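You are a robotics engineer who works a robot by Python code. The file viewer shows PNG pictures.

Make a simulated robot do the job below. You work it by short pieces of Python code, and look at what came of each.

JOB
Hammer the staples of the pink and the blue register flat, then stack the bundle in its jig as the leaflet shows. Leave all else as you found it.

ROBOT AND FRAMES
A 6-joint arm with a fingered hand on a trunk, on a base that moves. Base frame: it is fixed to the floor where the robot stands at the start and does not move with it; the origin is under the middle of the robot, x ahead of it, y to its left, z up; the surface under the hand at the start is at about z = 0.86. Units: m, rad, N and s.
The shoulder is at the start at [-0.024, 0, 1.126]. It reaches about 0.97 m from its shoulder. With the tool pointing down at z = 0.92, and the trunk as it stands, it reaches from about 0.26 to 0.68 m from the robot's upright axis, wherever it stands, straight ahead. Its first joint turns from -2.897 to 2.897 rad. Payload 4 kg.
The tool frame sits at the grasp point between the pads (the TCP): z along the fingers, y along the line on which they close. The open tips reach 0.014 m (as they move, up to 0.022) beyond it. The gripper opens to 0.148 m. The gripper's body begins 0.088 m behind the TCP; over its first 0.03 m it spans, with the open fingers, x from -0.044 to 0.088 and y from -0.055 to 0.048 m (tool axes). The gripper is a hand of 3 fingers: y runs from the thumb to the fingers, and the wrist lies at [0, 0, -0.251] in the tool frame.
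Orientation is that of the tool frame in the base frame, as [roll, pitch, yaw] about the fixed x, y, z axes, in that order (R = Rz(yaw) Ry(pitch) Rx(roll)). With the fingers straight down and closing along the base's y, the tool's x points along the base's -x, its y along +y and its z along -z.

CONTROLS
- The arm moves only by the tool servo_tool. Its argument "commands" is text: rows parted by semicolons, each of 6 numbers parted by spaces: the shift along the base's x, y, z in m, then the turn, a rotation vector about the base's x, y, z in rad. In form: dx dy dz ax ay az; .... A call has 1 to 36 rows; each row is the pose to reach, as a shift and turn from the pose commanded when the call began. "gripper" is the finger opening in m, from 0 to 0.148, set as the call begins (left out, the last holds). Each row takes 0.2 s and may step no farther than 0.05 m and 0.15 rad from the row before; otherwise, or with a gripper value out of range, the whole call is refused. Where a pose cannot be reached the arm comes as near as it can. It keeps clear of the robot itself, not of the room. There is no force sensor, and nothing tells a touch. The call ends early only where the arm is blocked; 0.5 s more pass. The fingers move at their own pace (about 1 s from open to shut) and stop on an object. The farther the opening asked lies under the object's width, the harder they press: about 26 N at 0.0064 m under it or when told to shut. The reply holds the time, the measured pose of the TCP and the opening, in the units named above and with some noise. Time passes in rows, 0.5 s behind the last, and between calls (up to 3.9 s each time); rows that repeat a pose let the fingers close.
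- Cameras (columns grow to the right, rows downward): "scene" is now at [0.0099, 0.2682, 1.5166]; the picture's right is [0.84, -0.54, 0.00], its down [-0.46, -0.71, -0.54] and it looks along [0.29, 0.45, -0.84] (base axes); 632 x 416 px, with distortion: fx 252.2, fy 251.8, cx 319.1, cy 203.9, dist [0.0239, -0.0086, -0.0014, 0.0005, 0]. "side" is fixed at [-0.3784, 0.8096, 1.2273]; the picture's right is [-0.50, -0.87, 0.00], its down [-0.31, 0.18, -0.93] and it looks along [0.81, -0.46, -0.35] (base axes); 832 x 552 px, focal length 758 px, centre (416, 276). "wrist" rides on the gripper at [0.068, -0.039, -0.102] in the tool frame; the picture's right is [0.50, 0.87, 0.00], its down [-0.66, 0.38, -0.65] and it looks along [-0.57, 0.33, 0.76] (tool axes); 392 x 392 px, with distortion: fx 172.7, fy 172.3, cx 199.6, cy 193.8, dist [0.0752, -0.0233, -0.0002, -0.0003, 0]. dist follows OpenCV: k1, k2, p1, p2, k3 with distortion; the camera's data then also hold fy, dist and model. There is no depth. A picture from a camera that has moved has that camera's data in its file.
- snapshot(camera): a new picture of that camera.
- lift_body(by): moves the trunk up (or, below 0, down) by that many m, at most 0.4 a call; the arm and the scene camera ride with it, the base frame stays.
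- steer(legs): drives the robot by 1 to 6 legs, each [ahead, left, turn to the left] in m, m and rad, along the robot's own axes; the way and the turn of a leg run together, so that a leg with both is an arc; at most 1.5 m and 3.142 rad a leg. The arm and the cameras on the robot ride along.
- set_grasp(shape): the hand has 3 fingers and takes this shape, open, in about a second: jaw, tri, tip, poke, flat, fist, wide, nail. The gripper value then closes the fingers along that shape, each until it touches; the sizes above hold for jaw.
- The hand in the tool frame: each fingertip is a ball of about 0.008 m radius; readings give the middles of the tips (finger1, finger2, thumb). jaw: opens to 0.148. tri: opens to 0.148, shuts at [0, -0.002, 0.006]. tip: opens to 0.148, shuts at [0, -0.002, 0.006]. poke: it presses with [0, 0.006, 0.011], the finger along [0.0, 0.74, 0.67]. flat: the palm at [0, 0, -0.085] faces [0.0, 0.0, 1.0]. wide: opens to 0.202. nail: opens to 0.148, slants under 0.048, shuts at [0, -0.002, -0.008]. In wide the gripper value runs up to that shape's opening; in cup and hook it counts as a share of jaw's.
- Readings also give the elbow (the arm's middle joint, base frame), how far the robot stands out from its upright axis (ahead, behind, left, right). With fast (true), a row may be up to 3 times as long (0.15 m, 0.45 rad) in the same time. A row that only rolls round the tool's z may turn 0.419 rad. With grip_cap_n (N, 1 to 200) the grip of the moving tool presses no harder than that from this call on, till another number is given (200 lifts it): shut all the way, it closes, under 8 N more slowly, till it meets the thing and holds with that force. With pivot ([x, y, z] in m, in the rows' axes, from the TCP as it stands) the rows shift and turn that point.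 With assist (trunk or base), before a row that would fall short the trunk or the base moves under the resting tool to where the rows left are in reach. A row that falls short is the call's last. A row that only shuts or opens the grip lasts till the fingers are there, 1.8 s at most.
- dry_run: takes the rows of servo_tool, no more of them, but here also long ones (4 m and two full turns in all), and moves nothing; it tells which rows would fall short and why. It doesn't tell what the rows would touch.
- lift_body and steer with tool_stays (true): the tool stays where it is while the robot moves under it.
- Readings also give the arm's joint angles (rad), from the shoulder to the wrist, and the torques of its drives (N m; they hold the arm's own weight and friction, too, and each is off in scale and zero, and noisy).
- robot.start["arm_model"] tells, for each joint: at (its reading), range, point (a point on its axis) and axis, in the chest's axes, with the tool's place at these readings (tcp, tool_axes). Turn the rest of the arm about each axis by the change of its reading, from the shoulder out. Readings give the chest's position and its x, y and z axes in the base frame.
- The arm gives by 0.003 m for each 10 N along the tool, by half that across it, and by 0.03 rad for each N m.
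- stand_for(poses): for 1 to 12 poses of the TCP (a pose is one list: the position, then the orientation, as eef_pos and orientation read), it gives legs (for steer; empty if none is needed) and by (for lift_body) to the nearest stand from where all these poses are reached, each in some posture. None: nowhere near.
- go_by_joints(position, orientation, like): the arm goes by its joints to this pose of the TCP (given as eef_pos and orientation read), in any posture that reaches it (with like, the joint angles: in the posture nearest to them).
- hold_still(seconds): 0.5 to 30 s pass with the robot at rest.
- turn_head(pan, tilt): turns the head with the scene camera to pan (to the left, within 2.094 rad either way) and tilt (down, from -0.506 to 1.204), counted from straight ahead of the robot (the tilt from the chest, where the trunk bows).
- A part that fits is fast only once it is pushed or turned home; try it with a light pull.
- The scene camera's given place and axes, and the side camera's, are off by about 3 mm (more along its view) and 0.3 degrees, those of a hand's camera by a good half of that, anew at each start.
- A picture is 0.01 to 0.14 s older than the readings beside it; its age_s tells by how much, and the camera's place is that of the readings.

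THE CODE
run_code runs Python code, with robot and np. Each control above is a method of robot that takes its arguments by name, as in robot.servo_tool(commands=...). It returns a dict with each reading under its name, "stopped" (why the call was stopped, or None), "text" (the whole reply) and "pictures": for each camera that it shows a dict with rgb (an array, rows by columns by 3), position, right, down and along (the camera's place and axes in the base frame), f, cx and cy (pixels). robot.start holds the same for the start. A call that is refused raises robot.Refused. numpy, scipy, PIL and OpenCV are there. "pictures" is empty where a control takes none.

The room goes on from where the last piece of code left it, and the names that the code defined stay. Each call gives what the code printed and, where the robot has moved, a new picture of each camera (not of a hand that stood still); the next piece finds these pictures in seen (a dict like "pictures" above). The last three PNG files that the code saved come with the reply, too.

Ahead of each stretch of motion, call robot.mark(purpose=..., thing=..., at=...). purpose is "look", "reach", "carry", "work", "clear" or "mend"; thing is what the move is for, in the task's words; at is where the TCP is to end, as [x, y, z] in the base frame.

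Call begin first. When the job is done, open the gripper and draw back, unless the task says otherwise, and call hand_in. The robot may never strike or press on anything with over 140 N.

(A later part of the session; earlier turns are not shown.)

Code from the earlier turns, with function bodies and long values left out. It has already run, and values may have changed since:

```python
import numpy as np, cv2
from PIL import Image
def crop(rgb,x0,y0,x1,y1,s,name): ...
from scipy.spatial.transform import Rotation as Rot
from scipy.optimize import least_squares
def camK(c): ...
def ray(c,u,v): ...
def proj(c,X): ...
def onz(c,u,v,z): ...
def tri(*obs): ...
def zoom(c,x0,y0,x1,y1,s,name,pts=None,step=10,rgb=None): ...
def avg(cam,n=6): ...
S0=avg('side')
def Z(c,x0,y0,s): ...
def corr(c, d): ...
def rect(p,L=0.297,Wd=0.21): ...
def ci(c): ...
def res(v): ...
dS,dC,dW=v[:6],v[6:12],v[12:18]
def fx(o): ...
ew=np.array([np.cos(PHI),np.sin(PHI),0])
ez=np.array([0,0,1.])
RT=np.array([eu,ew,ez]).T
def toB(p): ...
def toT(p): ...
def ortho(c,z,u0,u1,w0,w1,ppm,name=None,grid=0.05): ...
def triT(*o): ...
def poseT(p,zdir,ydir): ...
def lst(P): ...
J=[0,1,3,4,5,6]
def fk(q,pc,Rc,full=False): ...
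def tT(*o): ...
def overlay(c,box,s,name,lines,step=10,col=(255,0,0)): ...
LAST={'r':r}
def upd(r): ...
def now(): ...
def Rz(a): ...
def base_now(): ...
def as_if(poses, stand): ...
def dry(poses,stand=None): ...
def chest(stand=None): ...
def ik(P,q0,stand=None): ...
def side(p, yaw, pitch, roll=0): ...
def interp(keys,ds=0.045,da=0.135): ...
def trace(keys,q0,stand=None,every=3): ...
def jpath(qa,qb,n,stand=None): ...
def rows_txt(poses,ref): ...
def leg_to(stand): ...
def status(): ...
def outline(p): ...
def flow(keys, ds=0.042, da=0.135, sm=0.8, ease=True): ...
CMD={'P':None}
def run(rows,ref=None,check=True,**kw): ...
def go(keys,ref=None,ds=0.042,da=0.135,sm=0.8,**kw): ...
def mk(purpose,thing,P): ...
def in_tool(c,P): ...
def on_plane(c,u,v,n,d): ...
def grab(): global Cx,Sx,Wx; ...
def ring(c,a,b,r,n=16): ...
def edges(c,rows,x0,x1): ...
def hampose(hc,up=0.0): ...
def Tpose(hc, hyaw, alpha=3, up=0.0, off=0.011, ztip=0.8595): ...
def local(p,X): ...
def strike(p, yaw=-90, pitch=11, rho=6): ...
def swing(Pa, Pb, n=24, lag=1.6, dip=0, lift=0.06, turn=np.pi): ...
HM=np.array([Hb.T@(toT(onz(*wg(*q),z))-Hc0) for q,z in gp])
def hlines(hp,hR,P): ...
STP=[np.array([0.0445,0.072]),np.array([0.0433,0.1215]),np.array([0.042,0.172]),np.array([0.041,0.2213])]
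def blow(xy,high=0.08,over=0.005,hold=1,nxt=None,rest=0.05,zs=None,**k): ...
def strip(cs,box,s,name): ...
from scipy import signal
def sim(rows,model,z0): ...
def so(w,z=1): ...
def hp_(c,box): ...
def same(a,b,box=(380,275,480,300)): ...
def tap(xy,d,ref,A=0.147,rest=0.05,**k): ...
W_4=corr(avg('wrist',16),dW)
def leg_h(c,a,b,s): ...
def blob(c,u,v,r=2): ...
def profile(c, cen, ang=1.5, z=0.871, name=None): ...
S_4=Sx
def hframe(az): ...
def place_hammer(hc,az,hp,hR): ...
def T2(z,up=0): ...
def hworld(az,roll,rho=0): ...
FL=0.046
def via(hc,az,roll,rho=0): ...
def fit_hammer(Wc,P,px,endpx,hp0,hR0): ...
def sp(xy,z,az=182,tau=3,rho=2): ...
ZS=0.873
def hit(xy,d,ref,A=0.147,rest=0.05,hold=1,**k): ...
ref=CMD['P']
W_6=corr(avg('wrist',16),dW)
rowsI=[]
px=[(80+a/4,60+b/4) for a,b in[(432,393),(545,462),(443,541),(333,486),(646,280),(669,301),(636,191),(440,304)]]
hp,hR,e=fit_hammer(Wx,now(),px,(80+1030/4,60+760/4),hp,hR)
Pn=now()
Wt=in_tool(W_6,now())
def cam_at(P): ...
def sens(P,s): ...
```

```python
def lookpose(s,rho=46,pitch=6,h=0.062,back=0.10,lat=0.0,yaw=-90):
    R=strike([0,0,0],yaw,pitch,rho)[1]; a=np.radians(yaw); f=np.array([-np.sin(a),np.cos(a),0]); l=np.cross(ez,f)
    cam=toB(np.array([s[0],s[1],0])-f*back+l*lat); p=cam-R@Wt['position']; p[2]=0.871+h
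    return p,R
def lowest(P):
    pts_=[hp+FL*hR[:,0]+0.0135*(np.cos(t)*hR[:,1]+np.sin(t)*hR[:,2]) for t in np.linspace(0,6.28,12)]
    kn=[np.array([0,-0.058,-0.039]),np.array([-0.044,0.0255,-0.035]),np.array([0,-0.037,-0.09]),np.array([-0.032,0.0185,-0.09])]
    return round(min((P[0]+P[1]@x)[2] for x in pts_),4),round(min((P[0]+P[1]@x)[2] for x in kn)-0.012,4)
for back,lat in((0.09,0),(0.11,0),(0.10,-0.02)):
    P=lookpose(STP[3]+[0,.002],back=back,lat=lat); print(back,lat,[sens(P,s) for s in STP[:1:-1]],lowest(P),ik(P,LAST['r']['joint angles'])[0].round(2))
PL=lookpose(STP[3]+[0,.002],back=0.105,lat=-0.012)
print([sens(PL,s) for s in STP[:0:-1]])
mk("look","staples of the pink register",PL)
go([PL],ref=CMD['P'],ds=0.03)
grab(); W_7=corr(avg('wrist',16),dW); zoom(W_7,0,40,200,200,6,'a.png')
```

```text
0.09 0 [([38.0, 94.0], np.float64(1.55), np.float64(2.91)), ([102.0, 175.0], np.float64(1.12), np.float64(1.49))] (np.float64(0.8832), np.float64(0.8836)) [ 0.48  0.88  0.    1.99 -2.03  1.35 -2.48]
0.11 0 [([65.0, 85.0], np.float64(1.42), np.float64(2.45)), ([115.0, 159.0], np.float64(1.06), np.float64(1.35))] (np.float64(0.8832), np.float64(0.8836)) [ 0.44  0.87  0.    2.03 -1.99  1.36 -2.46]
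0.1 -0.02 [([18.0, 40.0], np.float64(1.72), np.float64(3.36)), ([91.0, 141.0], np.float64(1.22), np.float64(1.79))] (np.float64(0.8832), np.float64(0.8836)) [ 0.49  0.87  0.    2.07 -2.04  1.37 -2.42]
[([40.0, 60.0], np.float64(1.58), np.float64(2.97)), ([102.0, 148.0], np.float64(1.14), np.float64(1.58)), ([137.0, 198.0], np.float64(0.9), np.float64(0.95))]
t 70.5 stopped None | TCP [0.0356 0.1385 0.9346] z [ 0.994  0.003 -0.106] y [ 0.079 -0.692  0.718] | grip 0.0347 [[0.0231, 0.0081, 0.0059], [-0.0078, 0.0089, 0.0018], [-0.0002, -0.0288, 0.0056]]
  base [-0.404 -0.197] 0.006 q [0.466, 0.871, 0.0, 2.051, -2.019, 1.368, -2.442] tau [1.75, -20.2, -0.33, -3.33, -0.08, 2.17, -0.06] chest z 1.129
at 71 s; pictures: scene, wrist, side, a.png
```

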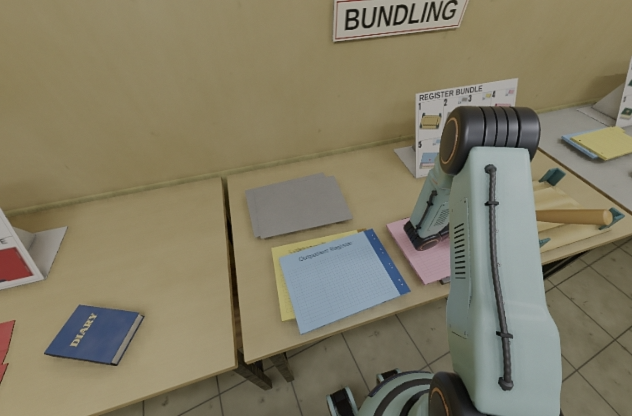

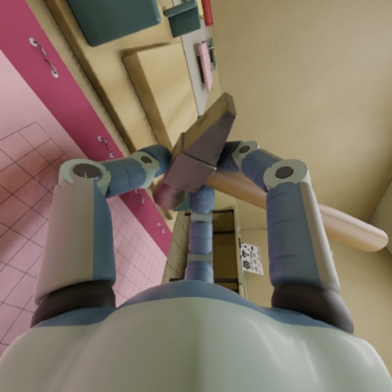

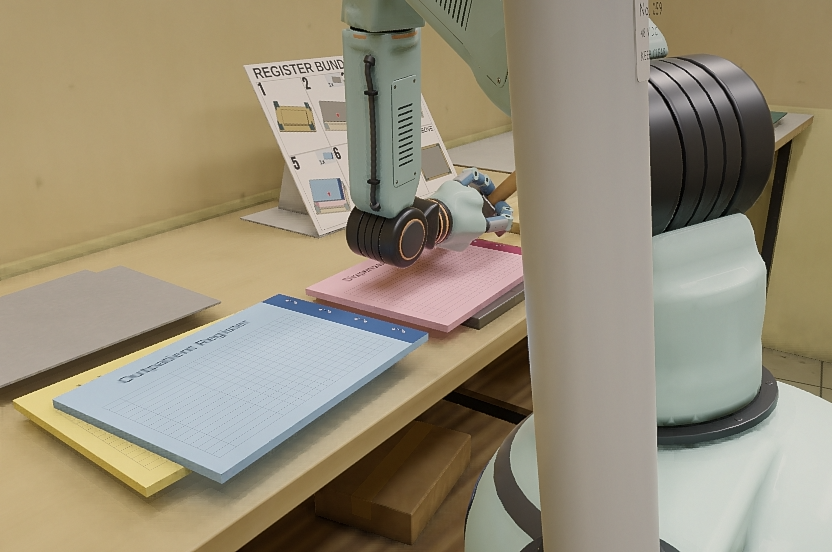

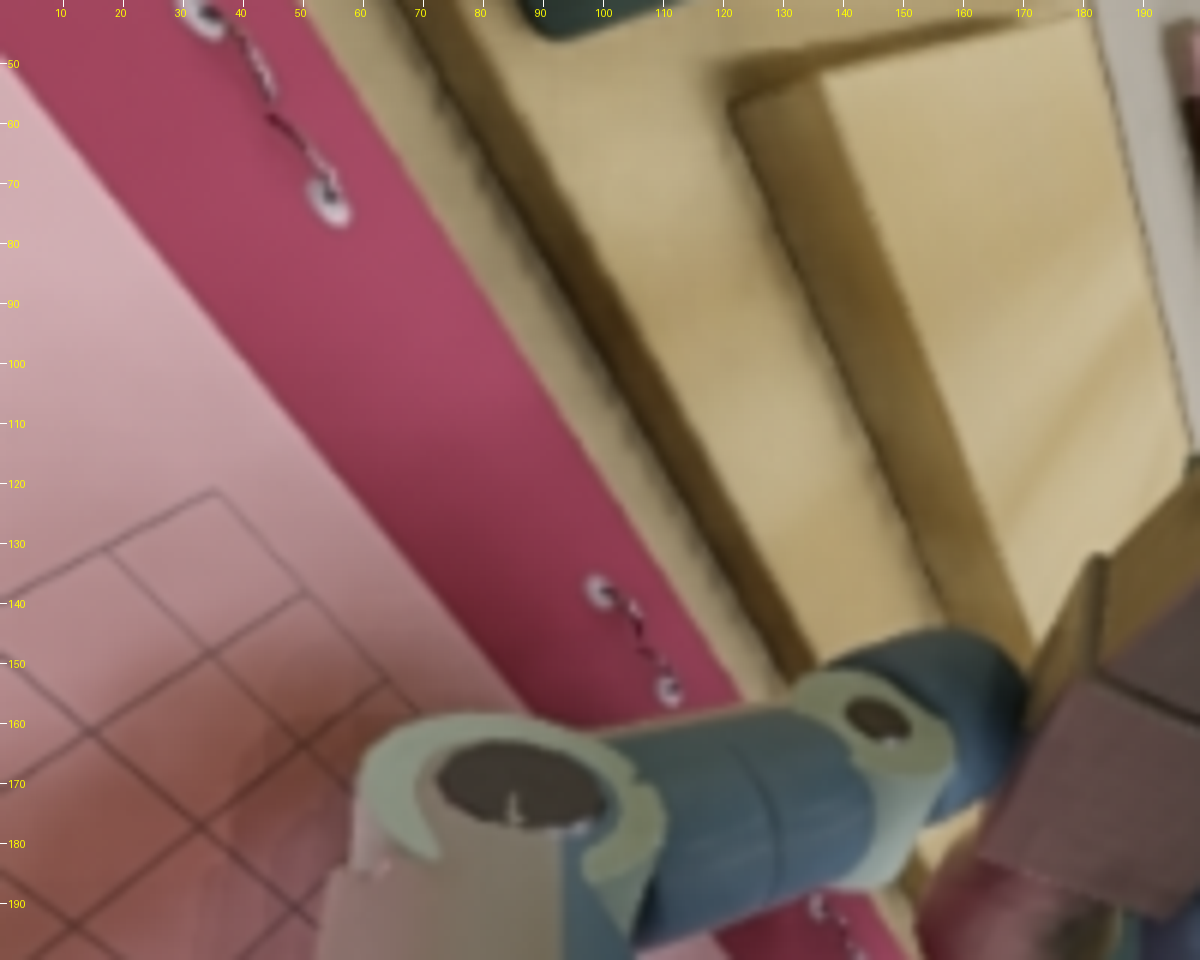

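```python
def prof2(c,a,b,z=0.871):
    A,B=onz(c,*a,z),onz(c,*b,z); m=(A+B)/2; d=(B-A)/np.linalg.norm(B-A)
    s,h=np.meshgrid(np.linspace(-0.010,0.010,600),np.linspace(0.005,-0.003,240))
    uv=proj(c,m+s.reshape(-1,1)*d+h.reshape(-1,1)*ez)-.5
    im=cv2.remap(c['rgb'],uv[:,0].reshape(s.shape).astype('f4'),uv[:,1].reshape(s.shape).astype('f4'),cv2.INTER_CUBIC)
    for hh in (0,0.001,0.002,0.003): im[int((0.005-hh)/0.008*239),::8]=(0,255,0)
    print(toT(m).round(4),np.linalg.norm(B-A).round(4)); return im
H1=[blob(W_7,*blob(W_7,*q,4),4) for q in[(33.5,42.5),(54.5,73)]]; H2=[blob(W_7,*blob(W_7,*q,3),3) for q in[(99.5,138),(111,154.7)]]
print(H1,H2)
Image.fromarray(np.concatenate([prof2(W_7,*H1),prof2(W_7,*H2)],0)).resize((1200,960)).save('a.png')
zoom(W_7,20,28,70,84,18,'b.png',step=5)
```

```text
[(np.float64(32.62158421531536), np.float64(42.09807001580384)), (np.float64(55.316302926351625), np.float64(74.71312488088901))] [(np.float64(99.60373271591658), np.float64(138.49205547590674)), (np.float64(111.48823014626068), np.float64(155.672425772746))]
[0.045  0.2226 0.871 ] 0.0136
[0.0467 0.1723 0.871 ] 0.0137
at 71 s; pictures: a.png, b.png
```

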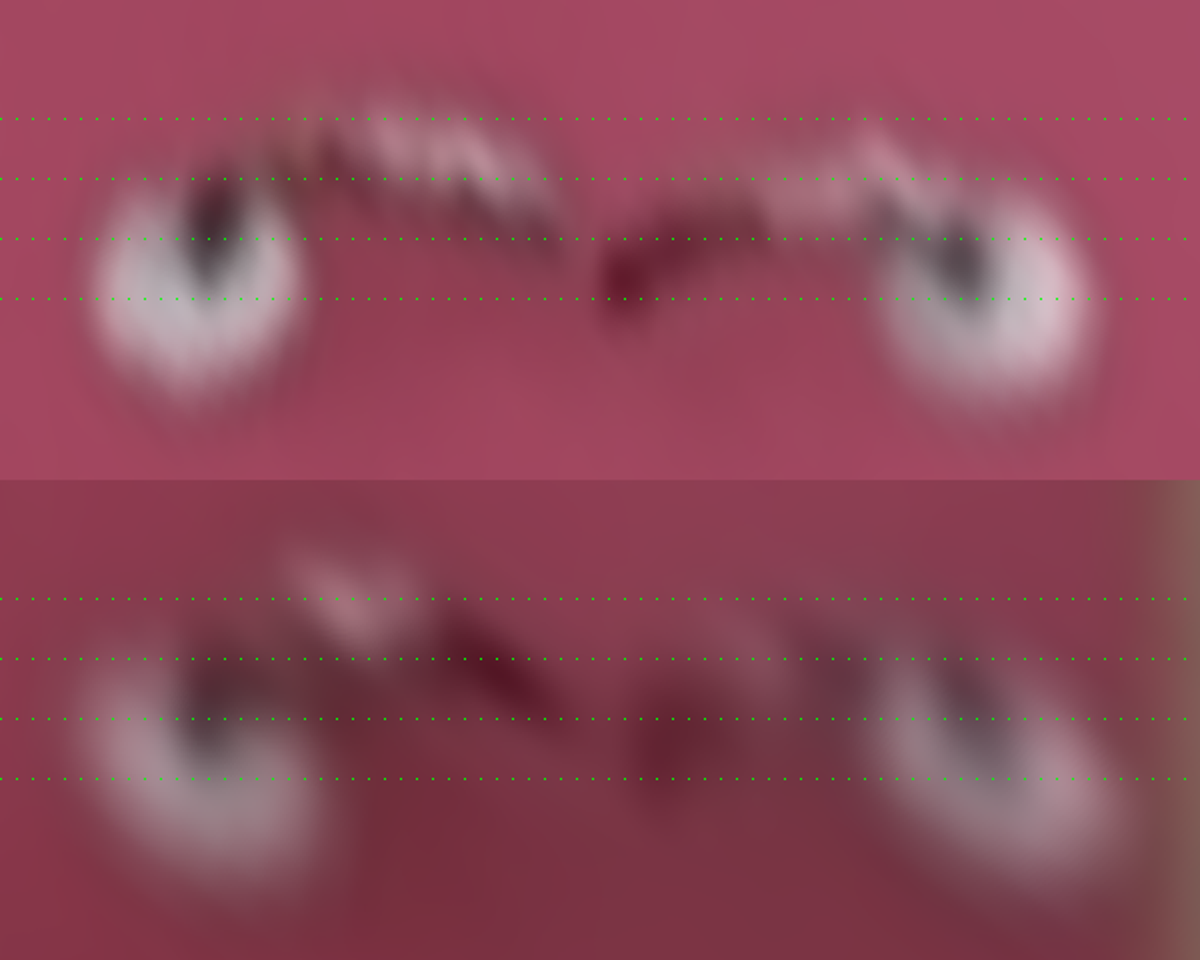

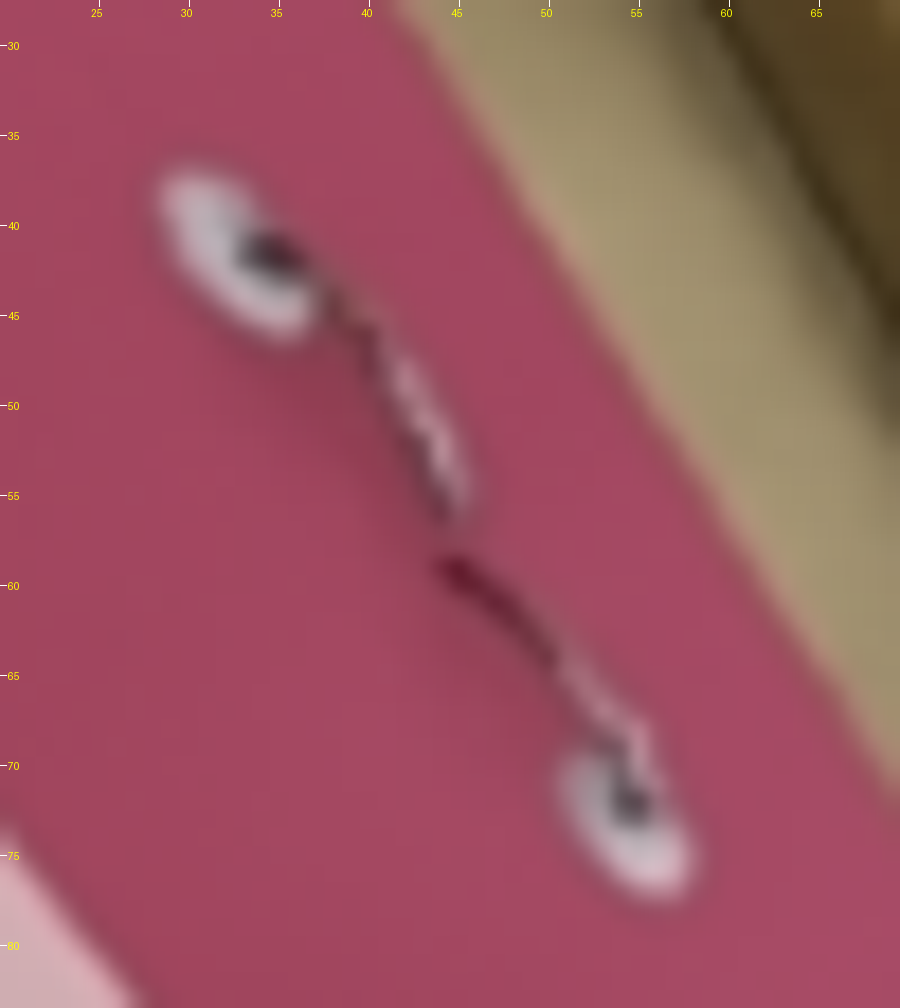

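```python
zoom(W_7,80,60,392,320,4,'a.png')
MOD={'w13':so(13),'t.1':signal.TransferFunction([1],[.1,1]),'w20':so(20),'t.05':signal.TransferFunction([1],[.05,1])}
def show(n,rw,z0): print(n.ljust(26),' | '.join('%s %5.1fmm %.2f'%((m,)+sim(rw,M,z0)[:2]) for m,M in MOD.items()))
show('b5',[-.021,-.021,.05],.126)
for d in (.04,.05,.06): show('tri %g ret .05'%d,[-d,.05],.148-d)
for d in (.05,.06): show('tri %g full'%d,[-d,.148-d],.148-d)
for d in (.04,.05,.06): show('2row tri %g full'%d,[.148-d,-d,.148-d],.296-d)
for d,e in ((.03,0.0),(.035,0.0),(.04,0.01),(.045,0.02)): show('part %g %g'%(d,e),[-d,e,e+.12],.148-d)
for d,e in ((.03,0.0),(.035,0.01),(.04,0.02)): show('2row part %g %g'%(d,e),[.148-d,-d,e,e+.12],.296-d)
```

```text
b5                         w13   9.4mm 0.20 | t.1  11.9mm 0.21 | w20  17.0mm 0.30 | t.05  19.6mm 0.40
tri 0.04 ret .05           w13  -7.3mm 0.00 | t.1  -1.7mm 0.00 | w20   6.1mm 0.28 | t.05  14.7mm 0.50
tri 0.05 ret .05           w13   0.6mm 0.07 | t.1   6.7mm 0.30 | w20  14.5mm 0.44 | t.05  23.5mm 0.61
tri 0.06 ret .05           w13   8.8mm 0.29 | t.1  15.3mm 0.44 | w20  23.0mm 0.54 | t.05  32.4mm 0.67
tri 0.05 full              w13  -7.0mm 0.00 | t.1   0.8mm 0.11 | w20   8.4mm 0.36 | t.05  18.7mm 0.59
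tri 0.06 full              w13   3.0mm 0.18 | t.1  10.8mm 0.40 | w20  18.4mm 0.51 | t.05  28.7mm 0.66
2row tri 0.04 full         w13 -21.8mm 0.00 | t.1 -13.7mm 0.00 | w20  -2.7mm 0.00 | t.05   8.4mm 0.42
2row tri 0.05 full         w13 -11.8mm 0.00 | t.1  -3.7mm 0.00 | w20   7.3mm 0.36 | t.05  18.4mm 0.59
2row tri 0.06 full         w13  -1.8mm 0.00 | t.1   6.3mm 0.32 | w20  17.3mm 0.53 | t.05  28.4mm 0.68
part 0.03 0                w13   1.6mm 0.09 | t.1   4.4mm 0.14 | w20  10.9mm 0.30 | t.05  15.5mm 0.45
part 0.035 0               w13   4.4mm 0.15 | t.1   7.4mm 0.21 | w20  14.1mm 0.36 | t.05  19.2mm 0.50
part 0.04 0.01             w13   3.7mm 0.14 | t.1   7.2mm 0.23 | w20  14.6mm 0.39 | t.05  21.0mm 0.54
part 0.045 0.02            w13   3.9mm 0.16 | t.1   8.3mm 0.28 | w20  15.9mm 0.44 | t.05  23.3mm 0.58
2row part 0.03 0           w13  -0.0mm 0.00 | t.1   2.8mm 0.11 | w20  10.6mm 0.30 | t.05  15.4mm 0.45
2row part 0.035 0.01       w13  -1.5mm 0.00 | t.1   1.6mm 0.10 | w20  10.6mm 0.33 | t.05  16.8mm 0.49
2row part 0.04 0.02        w13  -2.0mm 0.00 | t.1   1.9mm 0.11 | w20  11.6mm 0.37 | t.05  18.9mm 0.54
at 71 s; pictures: a.png
```

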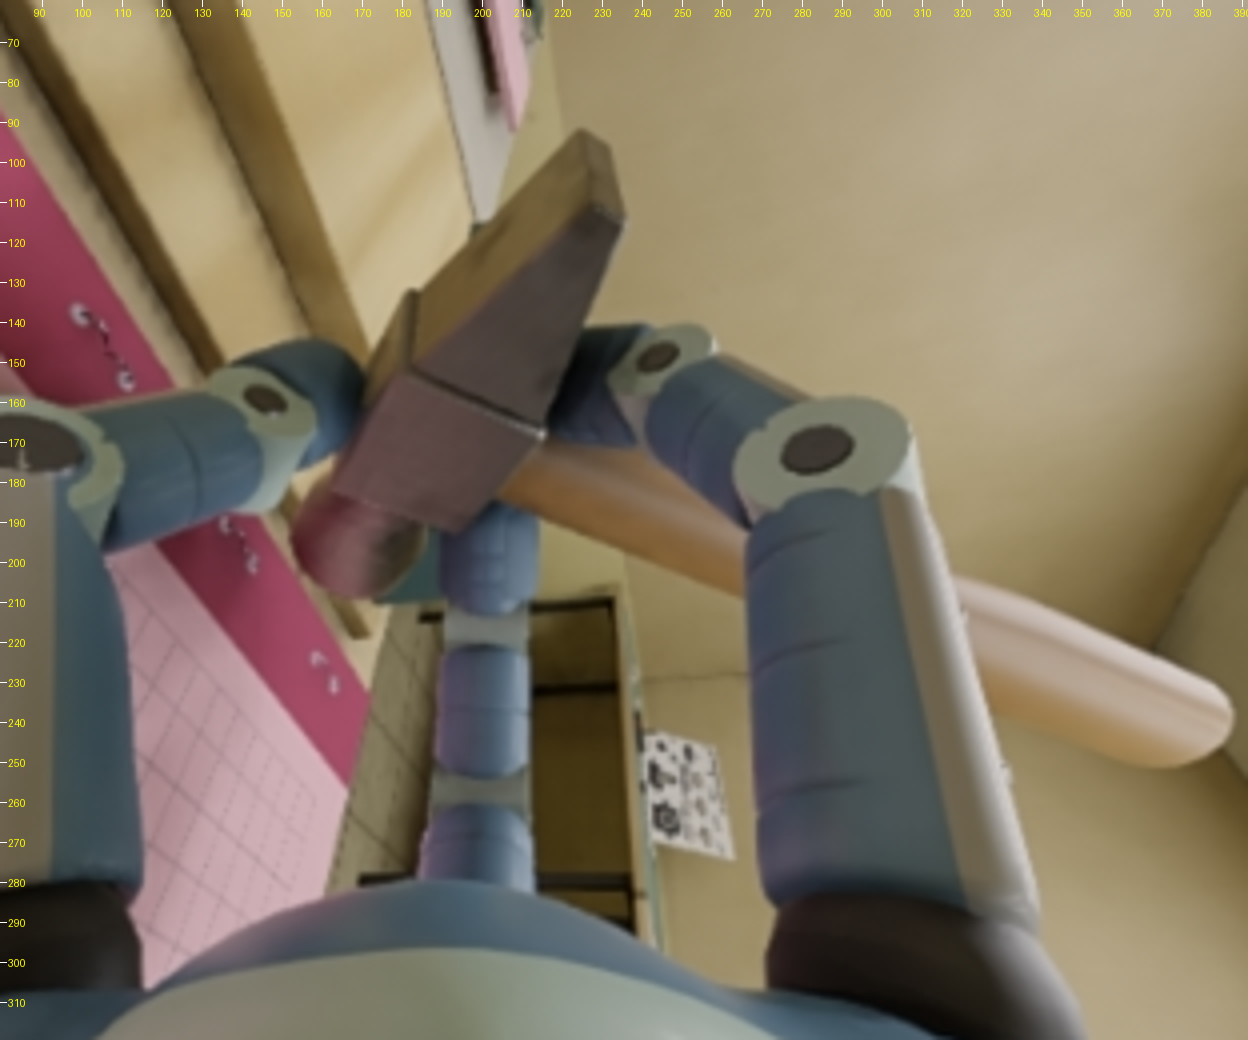

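```python
def simF(rows,z0,tf,K,m,zeta,kf=3500,kk=12000,gap=0.008,avg=True):
    dt=0.0005; t=np.arange(0,len(rows)*0.2+0.6,dt)
    c=np.interp(t,np.arange(len(rows)+1)*0.2,[z0]+list(rows))
    if avg: k=int(0.1/dt); c=np.convolve(np.r_[np.full(k-1,z0),c],np.ones(k)/k,'valid')
    D=2*zeta*np.sqrt(K*m); x=z0;v_=0;cf=z0;Fm=0;v0=0;pen=0
    for a in c:
        cf+=(a-cf)*(dt/tf if tf>0 else 1)
        F=max(0,-x)*kf+max(0,-x-gap)*kk
        if x<0 and v0==0: v0=-v_
        v_+=(K*(cf-x)-D*v_+F)/m*dt; x+=v_*dt; Fm=max(Fm,F); pen=max(pen,-x)
    return '%4.0fN %4.1fmm %.2f'%(Fm,pen*1000,v0)
PM={'soft':(0.09,3300,4,1),'mid':(0.045,3300,4,0.8),'sharp':(0,3300,4,0.8),'stiff':(0,6700,4,0.8)}
for n,rw,z0 in [('b3',[-.015,-.015,.117],.117),('b4',[-.03,.05],.118),('b5',[-.021,-.021,.05],.126)]+[('tri %g ret.05'%d,[-d,.05],.148-d) for d in(.04,.05)]+[('tri %g full'%d,[-d,.148-d],.148-d) for d in(.04,.05,.06)]:
    print(n.ljust(16),' | '.join(k+' '+simF(rw,z0,*p) for k,p in PM.items()))
px=[(80+a/4,60+b/4) for a,b in[(403,368),(545,436),(452,533),(333,490),(597,203),(624,222),(581,129),(414,289)]]
hp,hR,e=fit_hammer(W_7,now(),px,(80+1190/4,60+720/4),hp,hR); print(hp,hR.T.round(3),e)
```

```text
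b3               soft   12N  3.3mm 0.15 | mid   28N  8.0mm 0.30 | sharp   48N  9.3mm 0.39 | stiff   61N 10.1mm 0.42
b4               soft    0N  0.0mm 0.00 | mid   13N  3.7mm 0.26 | sharp   48N  9.3mm 0.47 | stiff   76N 11.1mm 0.54
b5               soft   25N  7.0mm 0.22 | mid   60N 10.0mm 0.39 | sharp   81N 11.4mm 0.50 | stiff   98N 12.5mm 0.53
tri 0.04 ret.05  soft    0N  0.0mm 0.00 | mid   49N  9.4mm 0.44 | sharp  106N 13.0mm 0.60 | stiff  133N 14.8mm 0.65
tri 0.05 ret.05  soft   10N  2.9mm 0.18 | mid  101N 12.7mm 0.55 | sharp  146N 15.6mm 0.68 | stiff  177N 17.6mm 0.72
tri 0.04 full    soft    0N  0.0mm 0.00 | mid   16N  4.7mm 0.32 | sharp   74N 11.0mm 0.55 | stiff  107N 13.1mm 0.63
tri 0.05 full    soft    0N  0.0mm 0.00 | mid   73N 10.9mm 0.51 | sharp  131N 14.7mm 0.66 | stiff  164N 16.8mm 0.71
tri 0.06 full    soft   17N  5.0mm 0.27 | mid  124N 14.2mm 0.60 | sharp  170N 17.1mm 0.72 | stiff  206N 19.5mm 0.74
[ 0.004282   -0.01318852  0.0073518 ] [[-0.983  0.015  0.184]
 [ 0.031  0.996  0.085]
 [-0.182  0.089 -0.979]] [ 1.   0.4 -0.4 -1.7  1.6  0.1 -0.6  0.  -0.9  0.4  1.1  0.4 -0.2 -0.1
 -1.   0.3 -0.1  0.4  0.4 -1.7 -0.1]
at 71 s; pictures: none, as the robot has not moved
```

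```python
hR0=hR.copy(); hp0=hp.copy()
hR=Rot.from_rotvec([0,0,np.radians(4.5)]).as_matrix()@hR0; hp=hp0+np.array([0,0.002,0]); print(hR.T.round(3))
STP=[s+np.array([0.001,0.0015]) for s in STP]
kw=dict(tau=8,rho=3)
K=sp(STP[3],ZS,**kw); print('knuckle',toT(K[0]+K[1]@np.array([-0.052,0.024,-0.035])))
mk("work","staples of the pink register",K)
ref=CMD['P']; d=0.019
top=sp(STP[3],ZS+0.147-d,**kw); dn=sp(STP[3],ZS-d,**kw); rest=sp(STP[3],ZS+0.05,**kw)
rows=flow([ref,top],ds=0.045,da=0.13)+[top,top,dn,dn,rest]+flow([rest,top],ds=0.045,ease=False)+[top,top,dn,dn,rest]
run(rows,ref=ref,fast=True)
grab(); W_8a=Wx
mk("look","staples of the pink register",PL)
go([PL],ref=CMD['P'],ds=0.03)
grab(); W_8=corr(avg('wrist',16),dW); zoom(W_8,0,20,200,200,6,'a.png'); zoom(W_8a,80,60,392,320,4,'b.png')
```

```text
[[-0.981 -0.062  0.184]
 [-0.048  0.995  0.085]
 [-0.188  0.074 -0.979]]
knuckle [-0.01133408  0.18730814  0.88314126]
t 75.7 stopped None | TCP [0.0399 0.2163 0.9678] z [ 0.948 -0.072 -0.31 ] y [-0.034 -0.991  0.128] | grip 0.0349 [[0.0233, 0.0132, 0.0066], [-0.0068, 0.0045, 0.001], [0.0001, -0.028, 0.0059]]
  base [-0.404 -0.197] 0.006 q [0.419, 0.75, 0.0, 1.806, -1.71, 1.091, -2.18] tau [2.17, -21.79, -0.31, -6.37, -1.03, 1.96, -0.19] chest z 1.129
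t 77.6 stopped None | TCP [0.0338 0.1365 0.9346] z [ 0.995 -0.001 -0.1  ] y [ 0.071 -0.691  0.719] | grip 0.0337 [[0.0332, -0.0003, 0.0062], [0.0046, 0.0104, -0.003], [-0.0001, -0.0268, 0.0041]]
  base [-0.404 -0.197] 0.006 q [0.463, 0.871, 0.0, 2.053, -2.014, 1.374, -2.443] tau [1.58, -20.18, -0.25, -4.13, -0.09, 2.14, -0.01] chest z 1.129
at 78 s; pictures: scene, wrist, side, a.png, b.png
```

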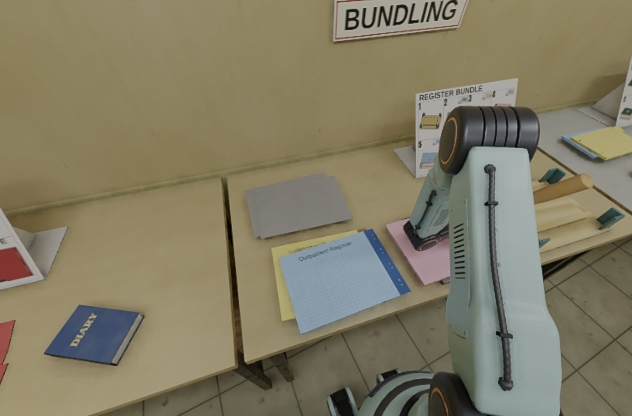

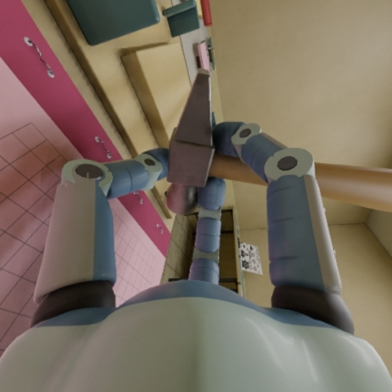

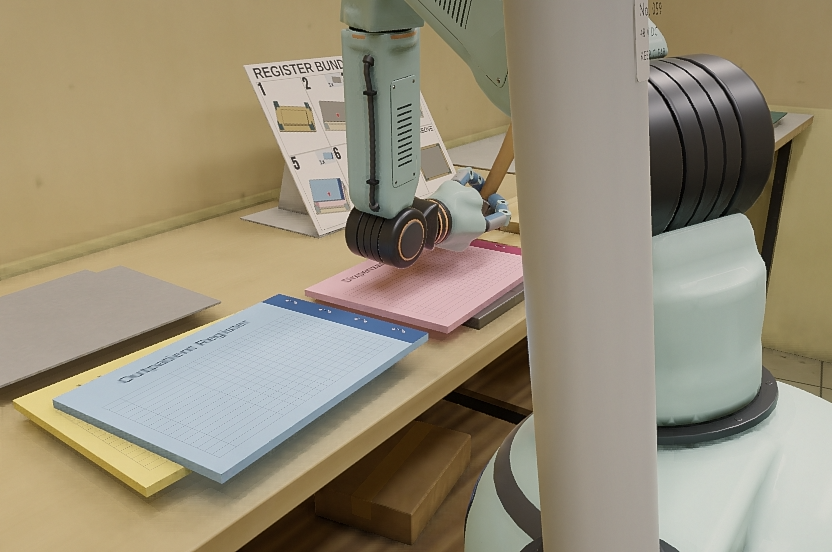

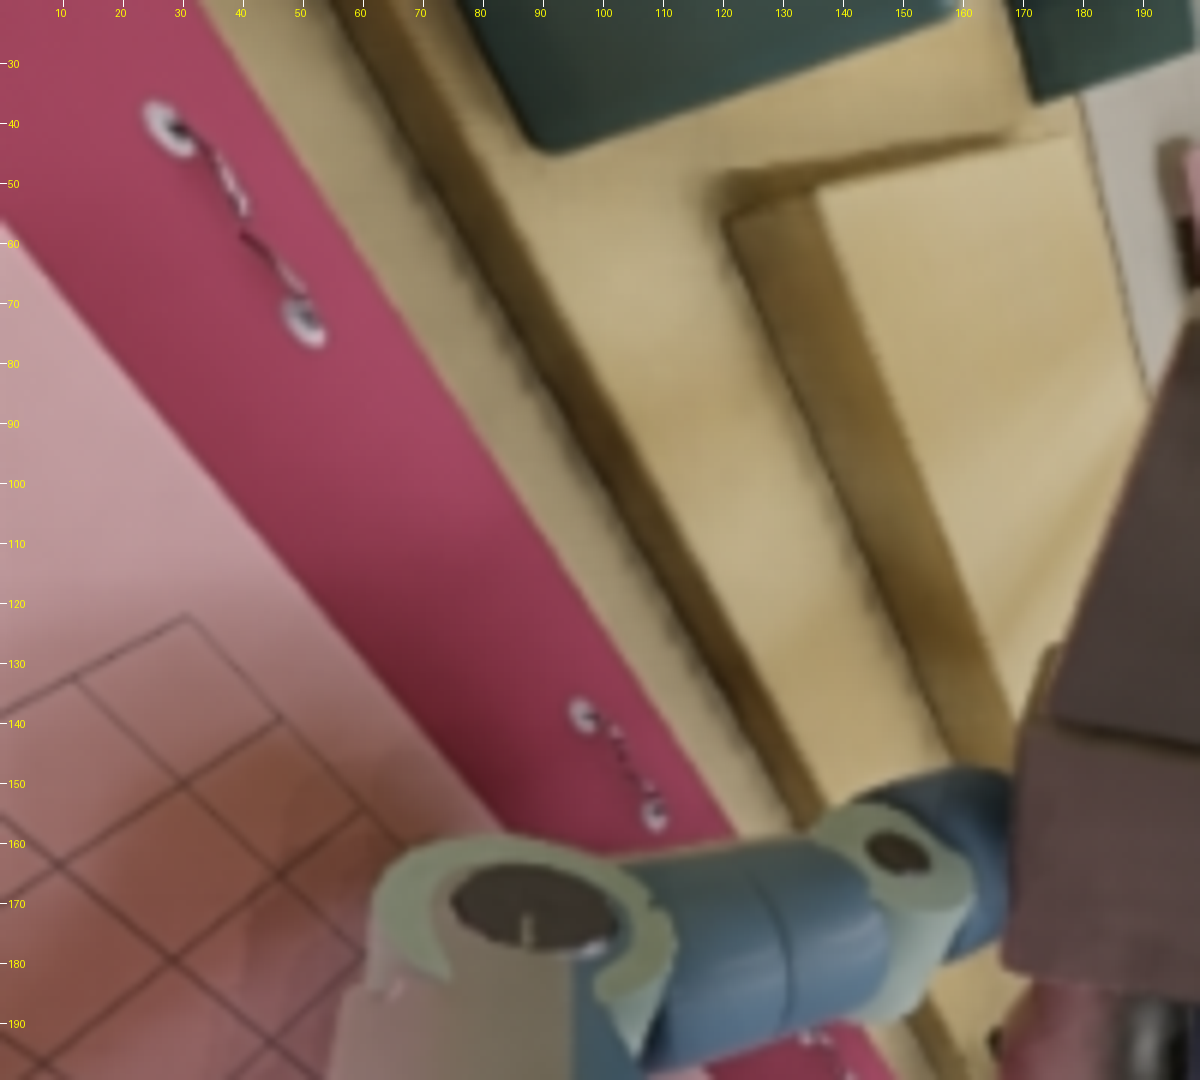

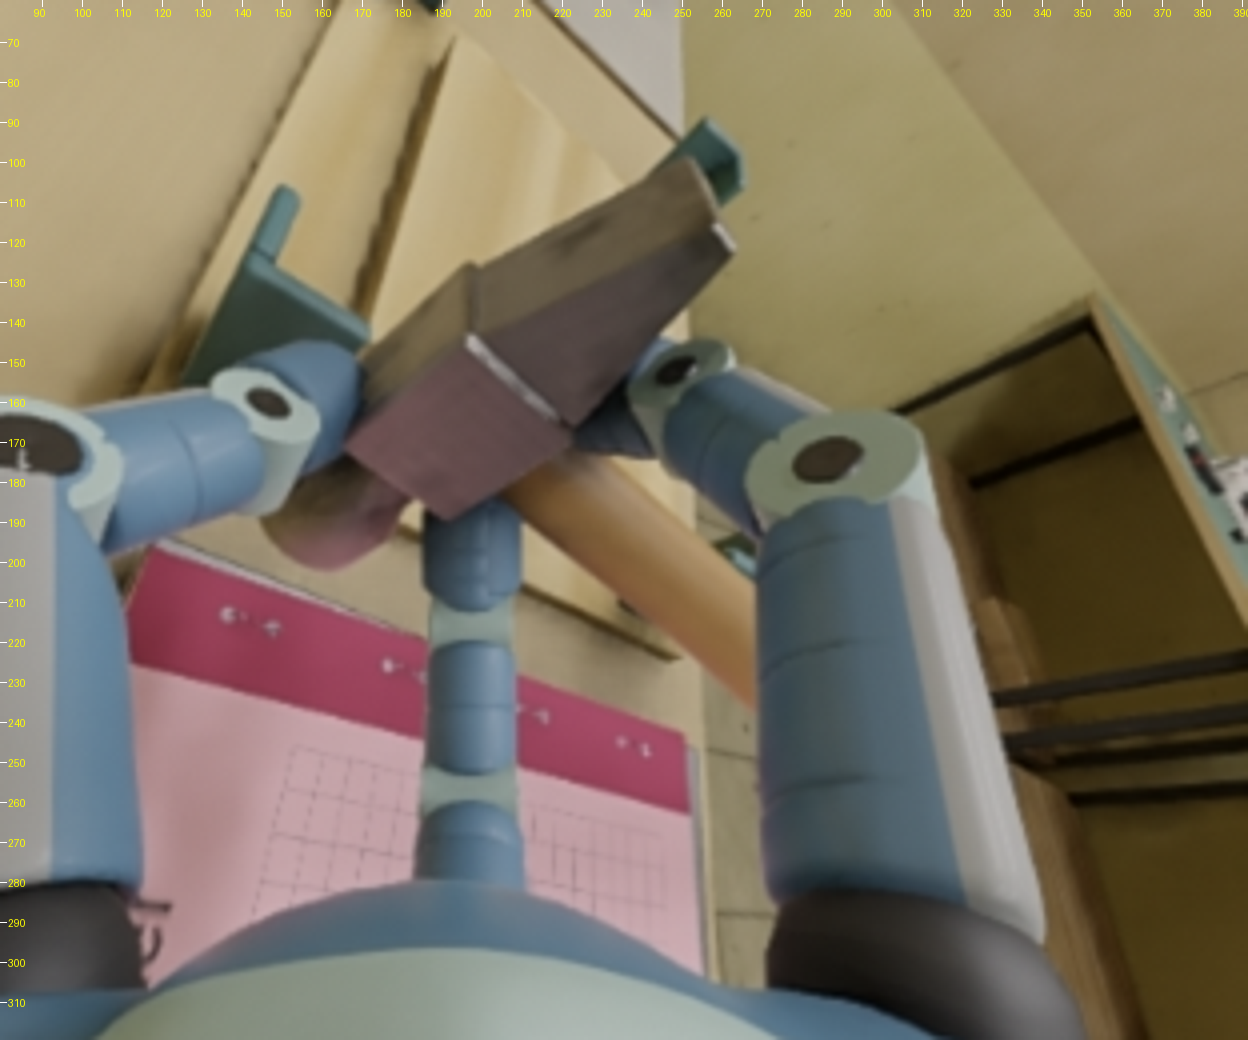

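```python
H1b=[blob(W_8,*blob(W_8,*q,4),4) for q in[(27.5,41.5),(50.5,73)]]; H2b=[blob(W_8,*blob(W_8,*q,3),3) for q in[(97,139),(109,155.7)]]
Image.fromarray(np.concatenate([prof2(W_7,*H1),prof2(W_8,*H1b),prof2(W_7,*H2),prof2(W_8,*H2b)],0)).resize((900,1440)).save('a.png')
zoom(W_8,80,40,392,300,4,'b.png')
```

```text
[0.045  0.2226 0.871 ] 0.0136
[0.0424 0.2218 0.871 ] 0.0139
[0.0467 0.1723 0.871 ] 0.0137
[0.0446 0.1709 0.871 ] 0.0138
at 78 s; pictures: a.png, b.png
```

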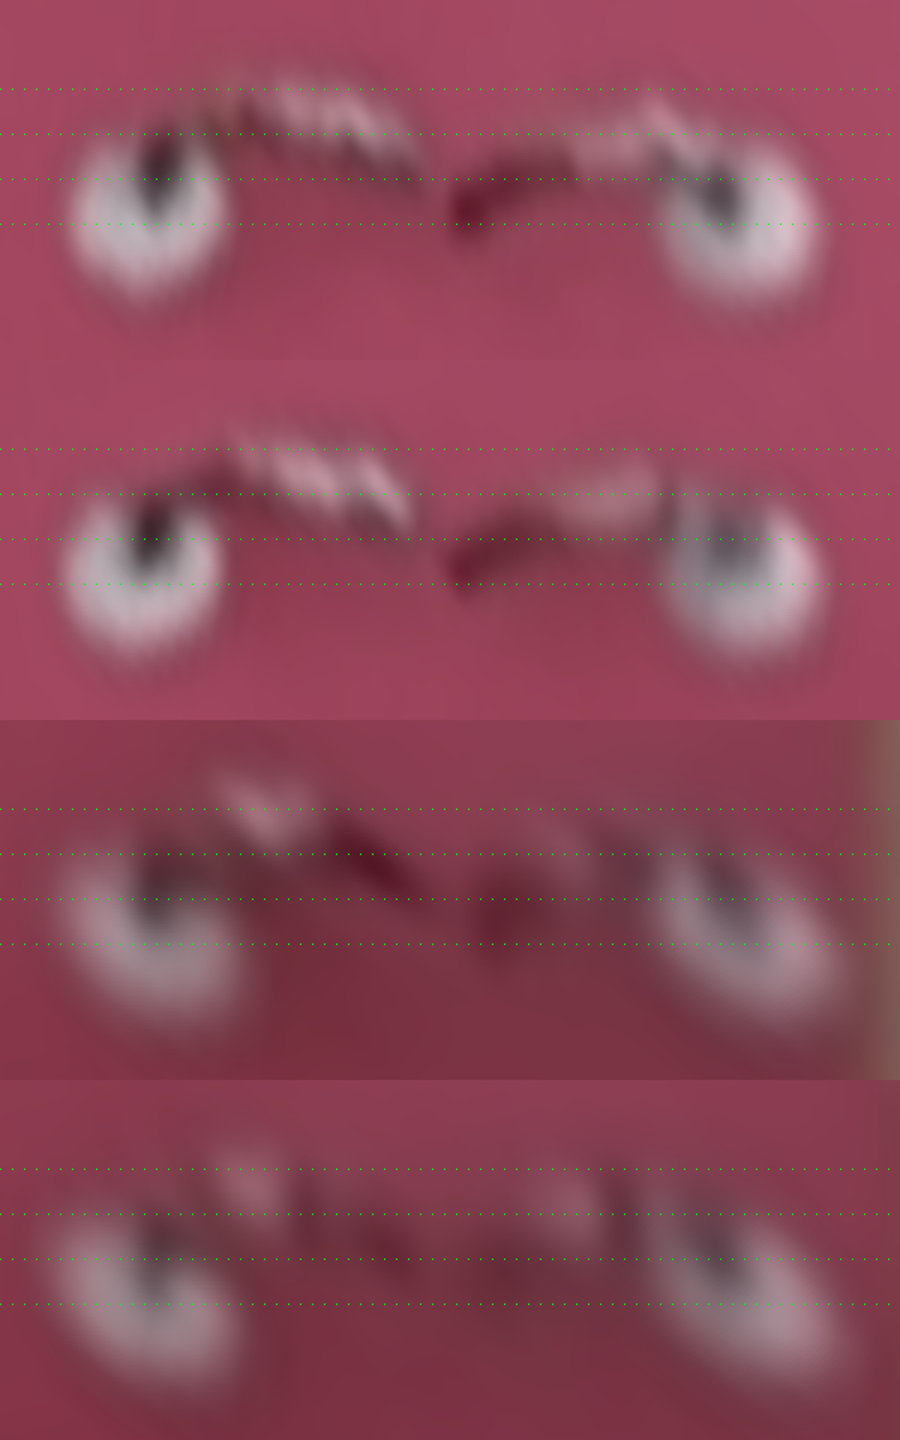

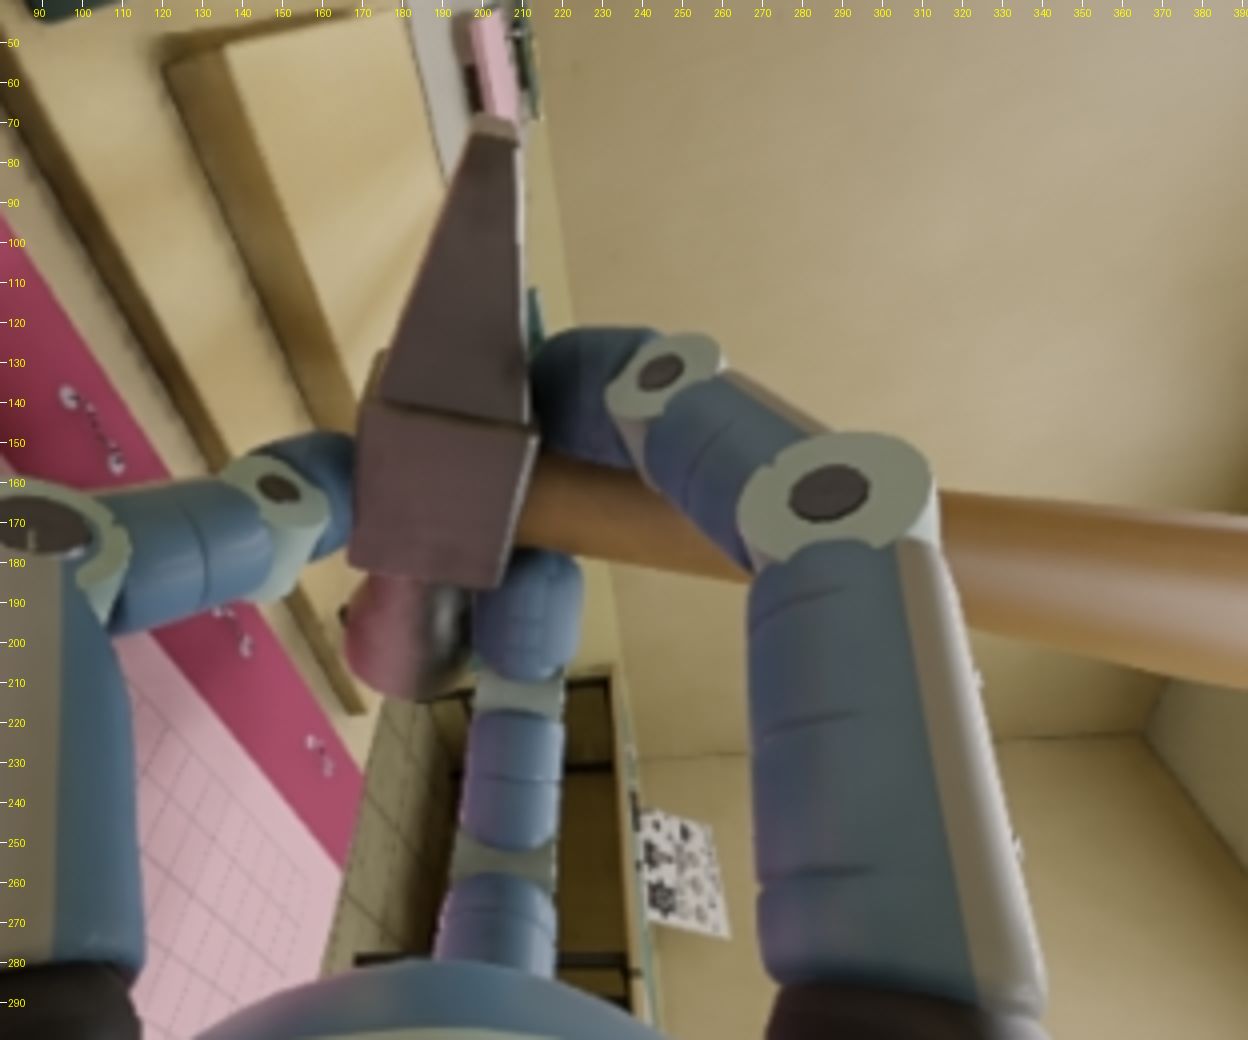

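```python
def fit_hammer2(Wc,P,px,axpx,hp0,hR0):
    c=in_tool(Wc,P); px=np.array(list(px)+[axpx],float)
    def f(x):
        M=np.r_[HM,[[0,x[6],0]]]
        return np.r_[((proj(c,M@(Rot.from_rotvec(x[3:6]).as_matrix()@hR0).T+hp0+x[:3])-px)).ravel(),x[:3]/0.005]
    o=least_squares(f,np.r_[np.zeros(6),0.15]); x=o.x
    return hp0+x[:3],Rot.from_rotvec(x[3:6]).as_matrix()@hR0,o.fun.round(1)
px=[(80+a/4,40+b/4) for a,b in[(365,400),(540,427),(500,587),(349,565),(472,133),(517,140),(478,116),(381,352)]]
hp,hR,e=fit_hammer2(W_8,now(),px,(80+1248/4,40+603/4),hp,hR); print(hp,hR.T.round(3),e)
P0=now(); print(RT.T@P0[1]@hR[:,1], toT(P0[0]+P0[1]@hp))
keys=[P0,via([0.015,0.165,0.945],150,50,25),via([-0.005,0.165,0.935],100,15,5),via([-0.02,0.165,0.912],55,0,0)]
rows=flow(keys,ds=0.03,da=0.135); q=np.array(LAST['r']['joint angles']); ok=True
for i,P in enumerate(rows):
    q,e=ik(P,q); E=toT(P[0]+P[1]@(hp+0.255*hR[:,1])); ok&=(e<2e-3 and q[6]>-2.97)
    if i%3==0 or i==len(rows)-1: print(toT(P[0]).round(3),E.round(3),q[J].round(2),round(e,3),lowest(P))
print(ok,len(rows))
```

```text
[ 0.01165847 -0.01442219  0.00635853] [[-0.939  0.344  0.006]
 [ 0.344  0.939 -0.023]
 [-0.014 -0.019 -1.   ]] [ 1.2 -0.6 -2.   0.3 -1.   0.8  0.7  0.7  0.2 -0.1 -0.   0.2  0.2 -0.3
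  0.5 -0.4  0.1 -0.4  1.5 -0.6 -0.2]
[ 0.06868131 -0.39988758  0.91398731] [0.03991175 0.15490241 0.931605  ]
[0.032 0.138 0.935] [0.053 0.043 1.161] [ 0.45  0.86  2.02 -1.93  1.35 -2.44] 0.0 (np.float64(0.9007), np.float64(0.8876))
[0.02  0.146 0.937] [ 0.018 -0.004  1.132] [ 0.4   0.85  1.81 -1.52  1.28 -2.48] 0.0 (np.float64(0.8994), np.float64(0.9054))
[0.008 0.154 0.939] [-0.034 -0.032  1.095] [ 0.41  0.84  1.6  -1.16  1.29 -2.52] 0.0 (np.float64(0.9008), np.float64(0.9113))
[-0.003  0.161  0.941] [-0.097 -0.036  1.055] [ 0.46  0.84  1.42 -0.84  1.32 -2.51] 0.0 (np.float64(0.9029), np.float64(0.9184))
[-0.008  0.168  0.94 ] [-0.161 -0.011  1.012] [ 0.53  0.84  1.29 -0.58  1.35 -2.4 ] 0.0 (np.float64(0.9041), np.float64(0.9252))
[-0.013  0.174  0.939] [-0.216  0.042  0.978] [ 0.62  0.81  1.26 -0.33  1.31 -2.25] 0.0 (np.float64(0.906), np.float64(0.9348))
[-0.017  0.179  0.937] [-0.253  0.115  0.956] [ 0.7   0.75  1.33 -0.11  1.19 -2.08] 0.0 (np.float64(0.909), np.float64(0.9454))
[-0.018  0.182  0.929] [-0.263  0.207  0.931] [ 0.74  0.7   1.44  0.01  1.03 -1.8 ] 0.0 (np.float64(0.9048), np.float64(0.9443))
[-0.019  0.183  0.92 ] [-0.236  0.299  0.914] [ 0.76  0.64  1.57  0.09  0.84 -1.48] 0.0 (np.float64(0.8995), np.float64(0.9417))
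[-0.019  0.184  0.918] [-0.229  0.311  0.912] [ 0.76  0.64  1.59  0.1   0.81 -1.43] 0.0 (np.float64(0.8986), np.float64(0.9414))
True 26
at 78 s; pictures: none, as the robot has not moved
```

```python
import inspect, time
grab()
Image.fromarray(Sx['rgb']).save('s.png');Image.fromarray(Cx['rgb']).resize((1264,832),Image.BICUBIC).save('c.png');Image.fromarray(Wx['rgb']).resize((784,784),Image.BICUBIC).save('w.png')
```

```text
at 78 s; pictures: s.png, c.png, w.png
```

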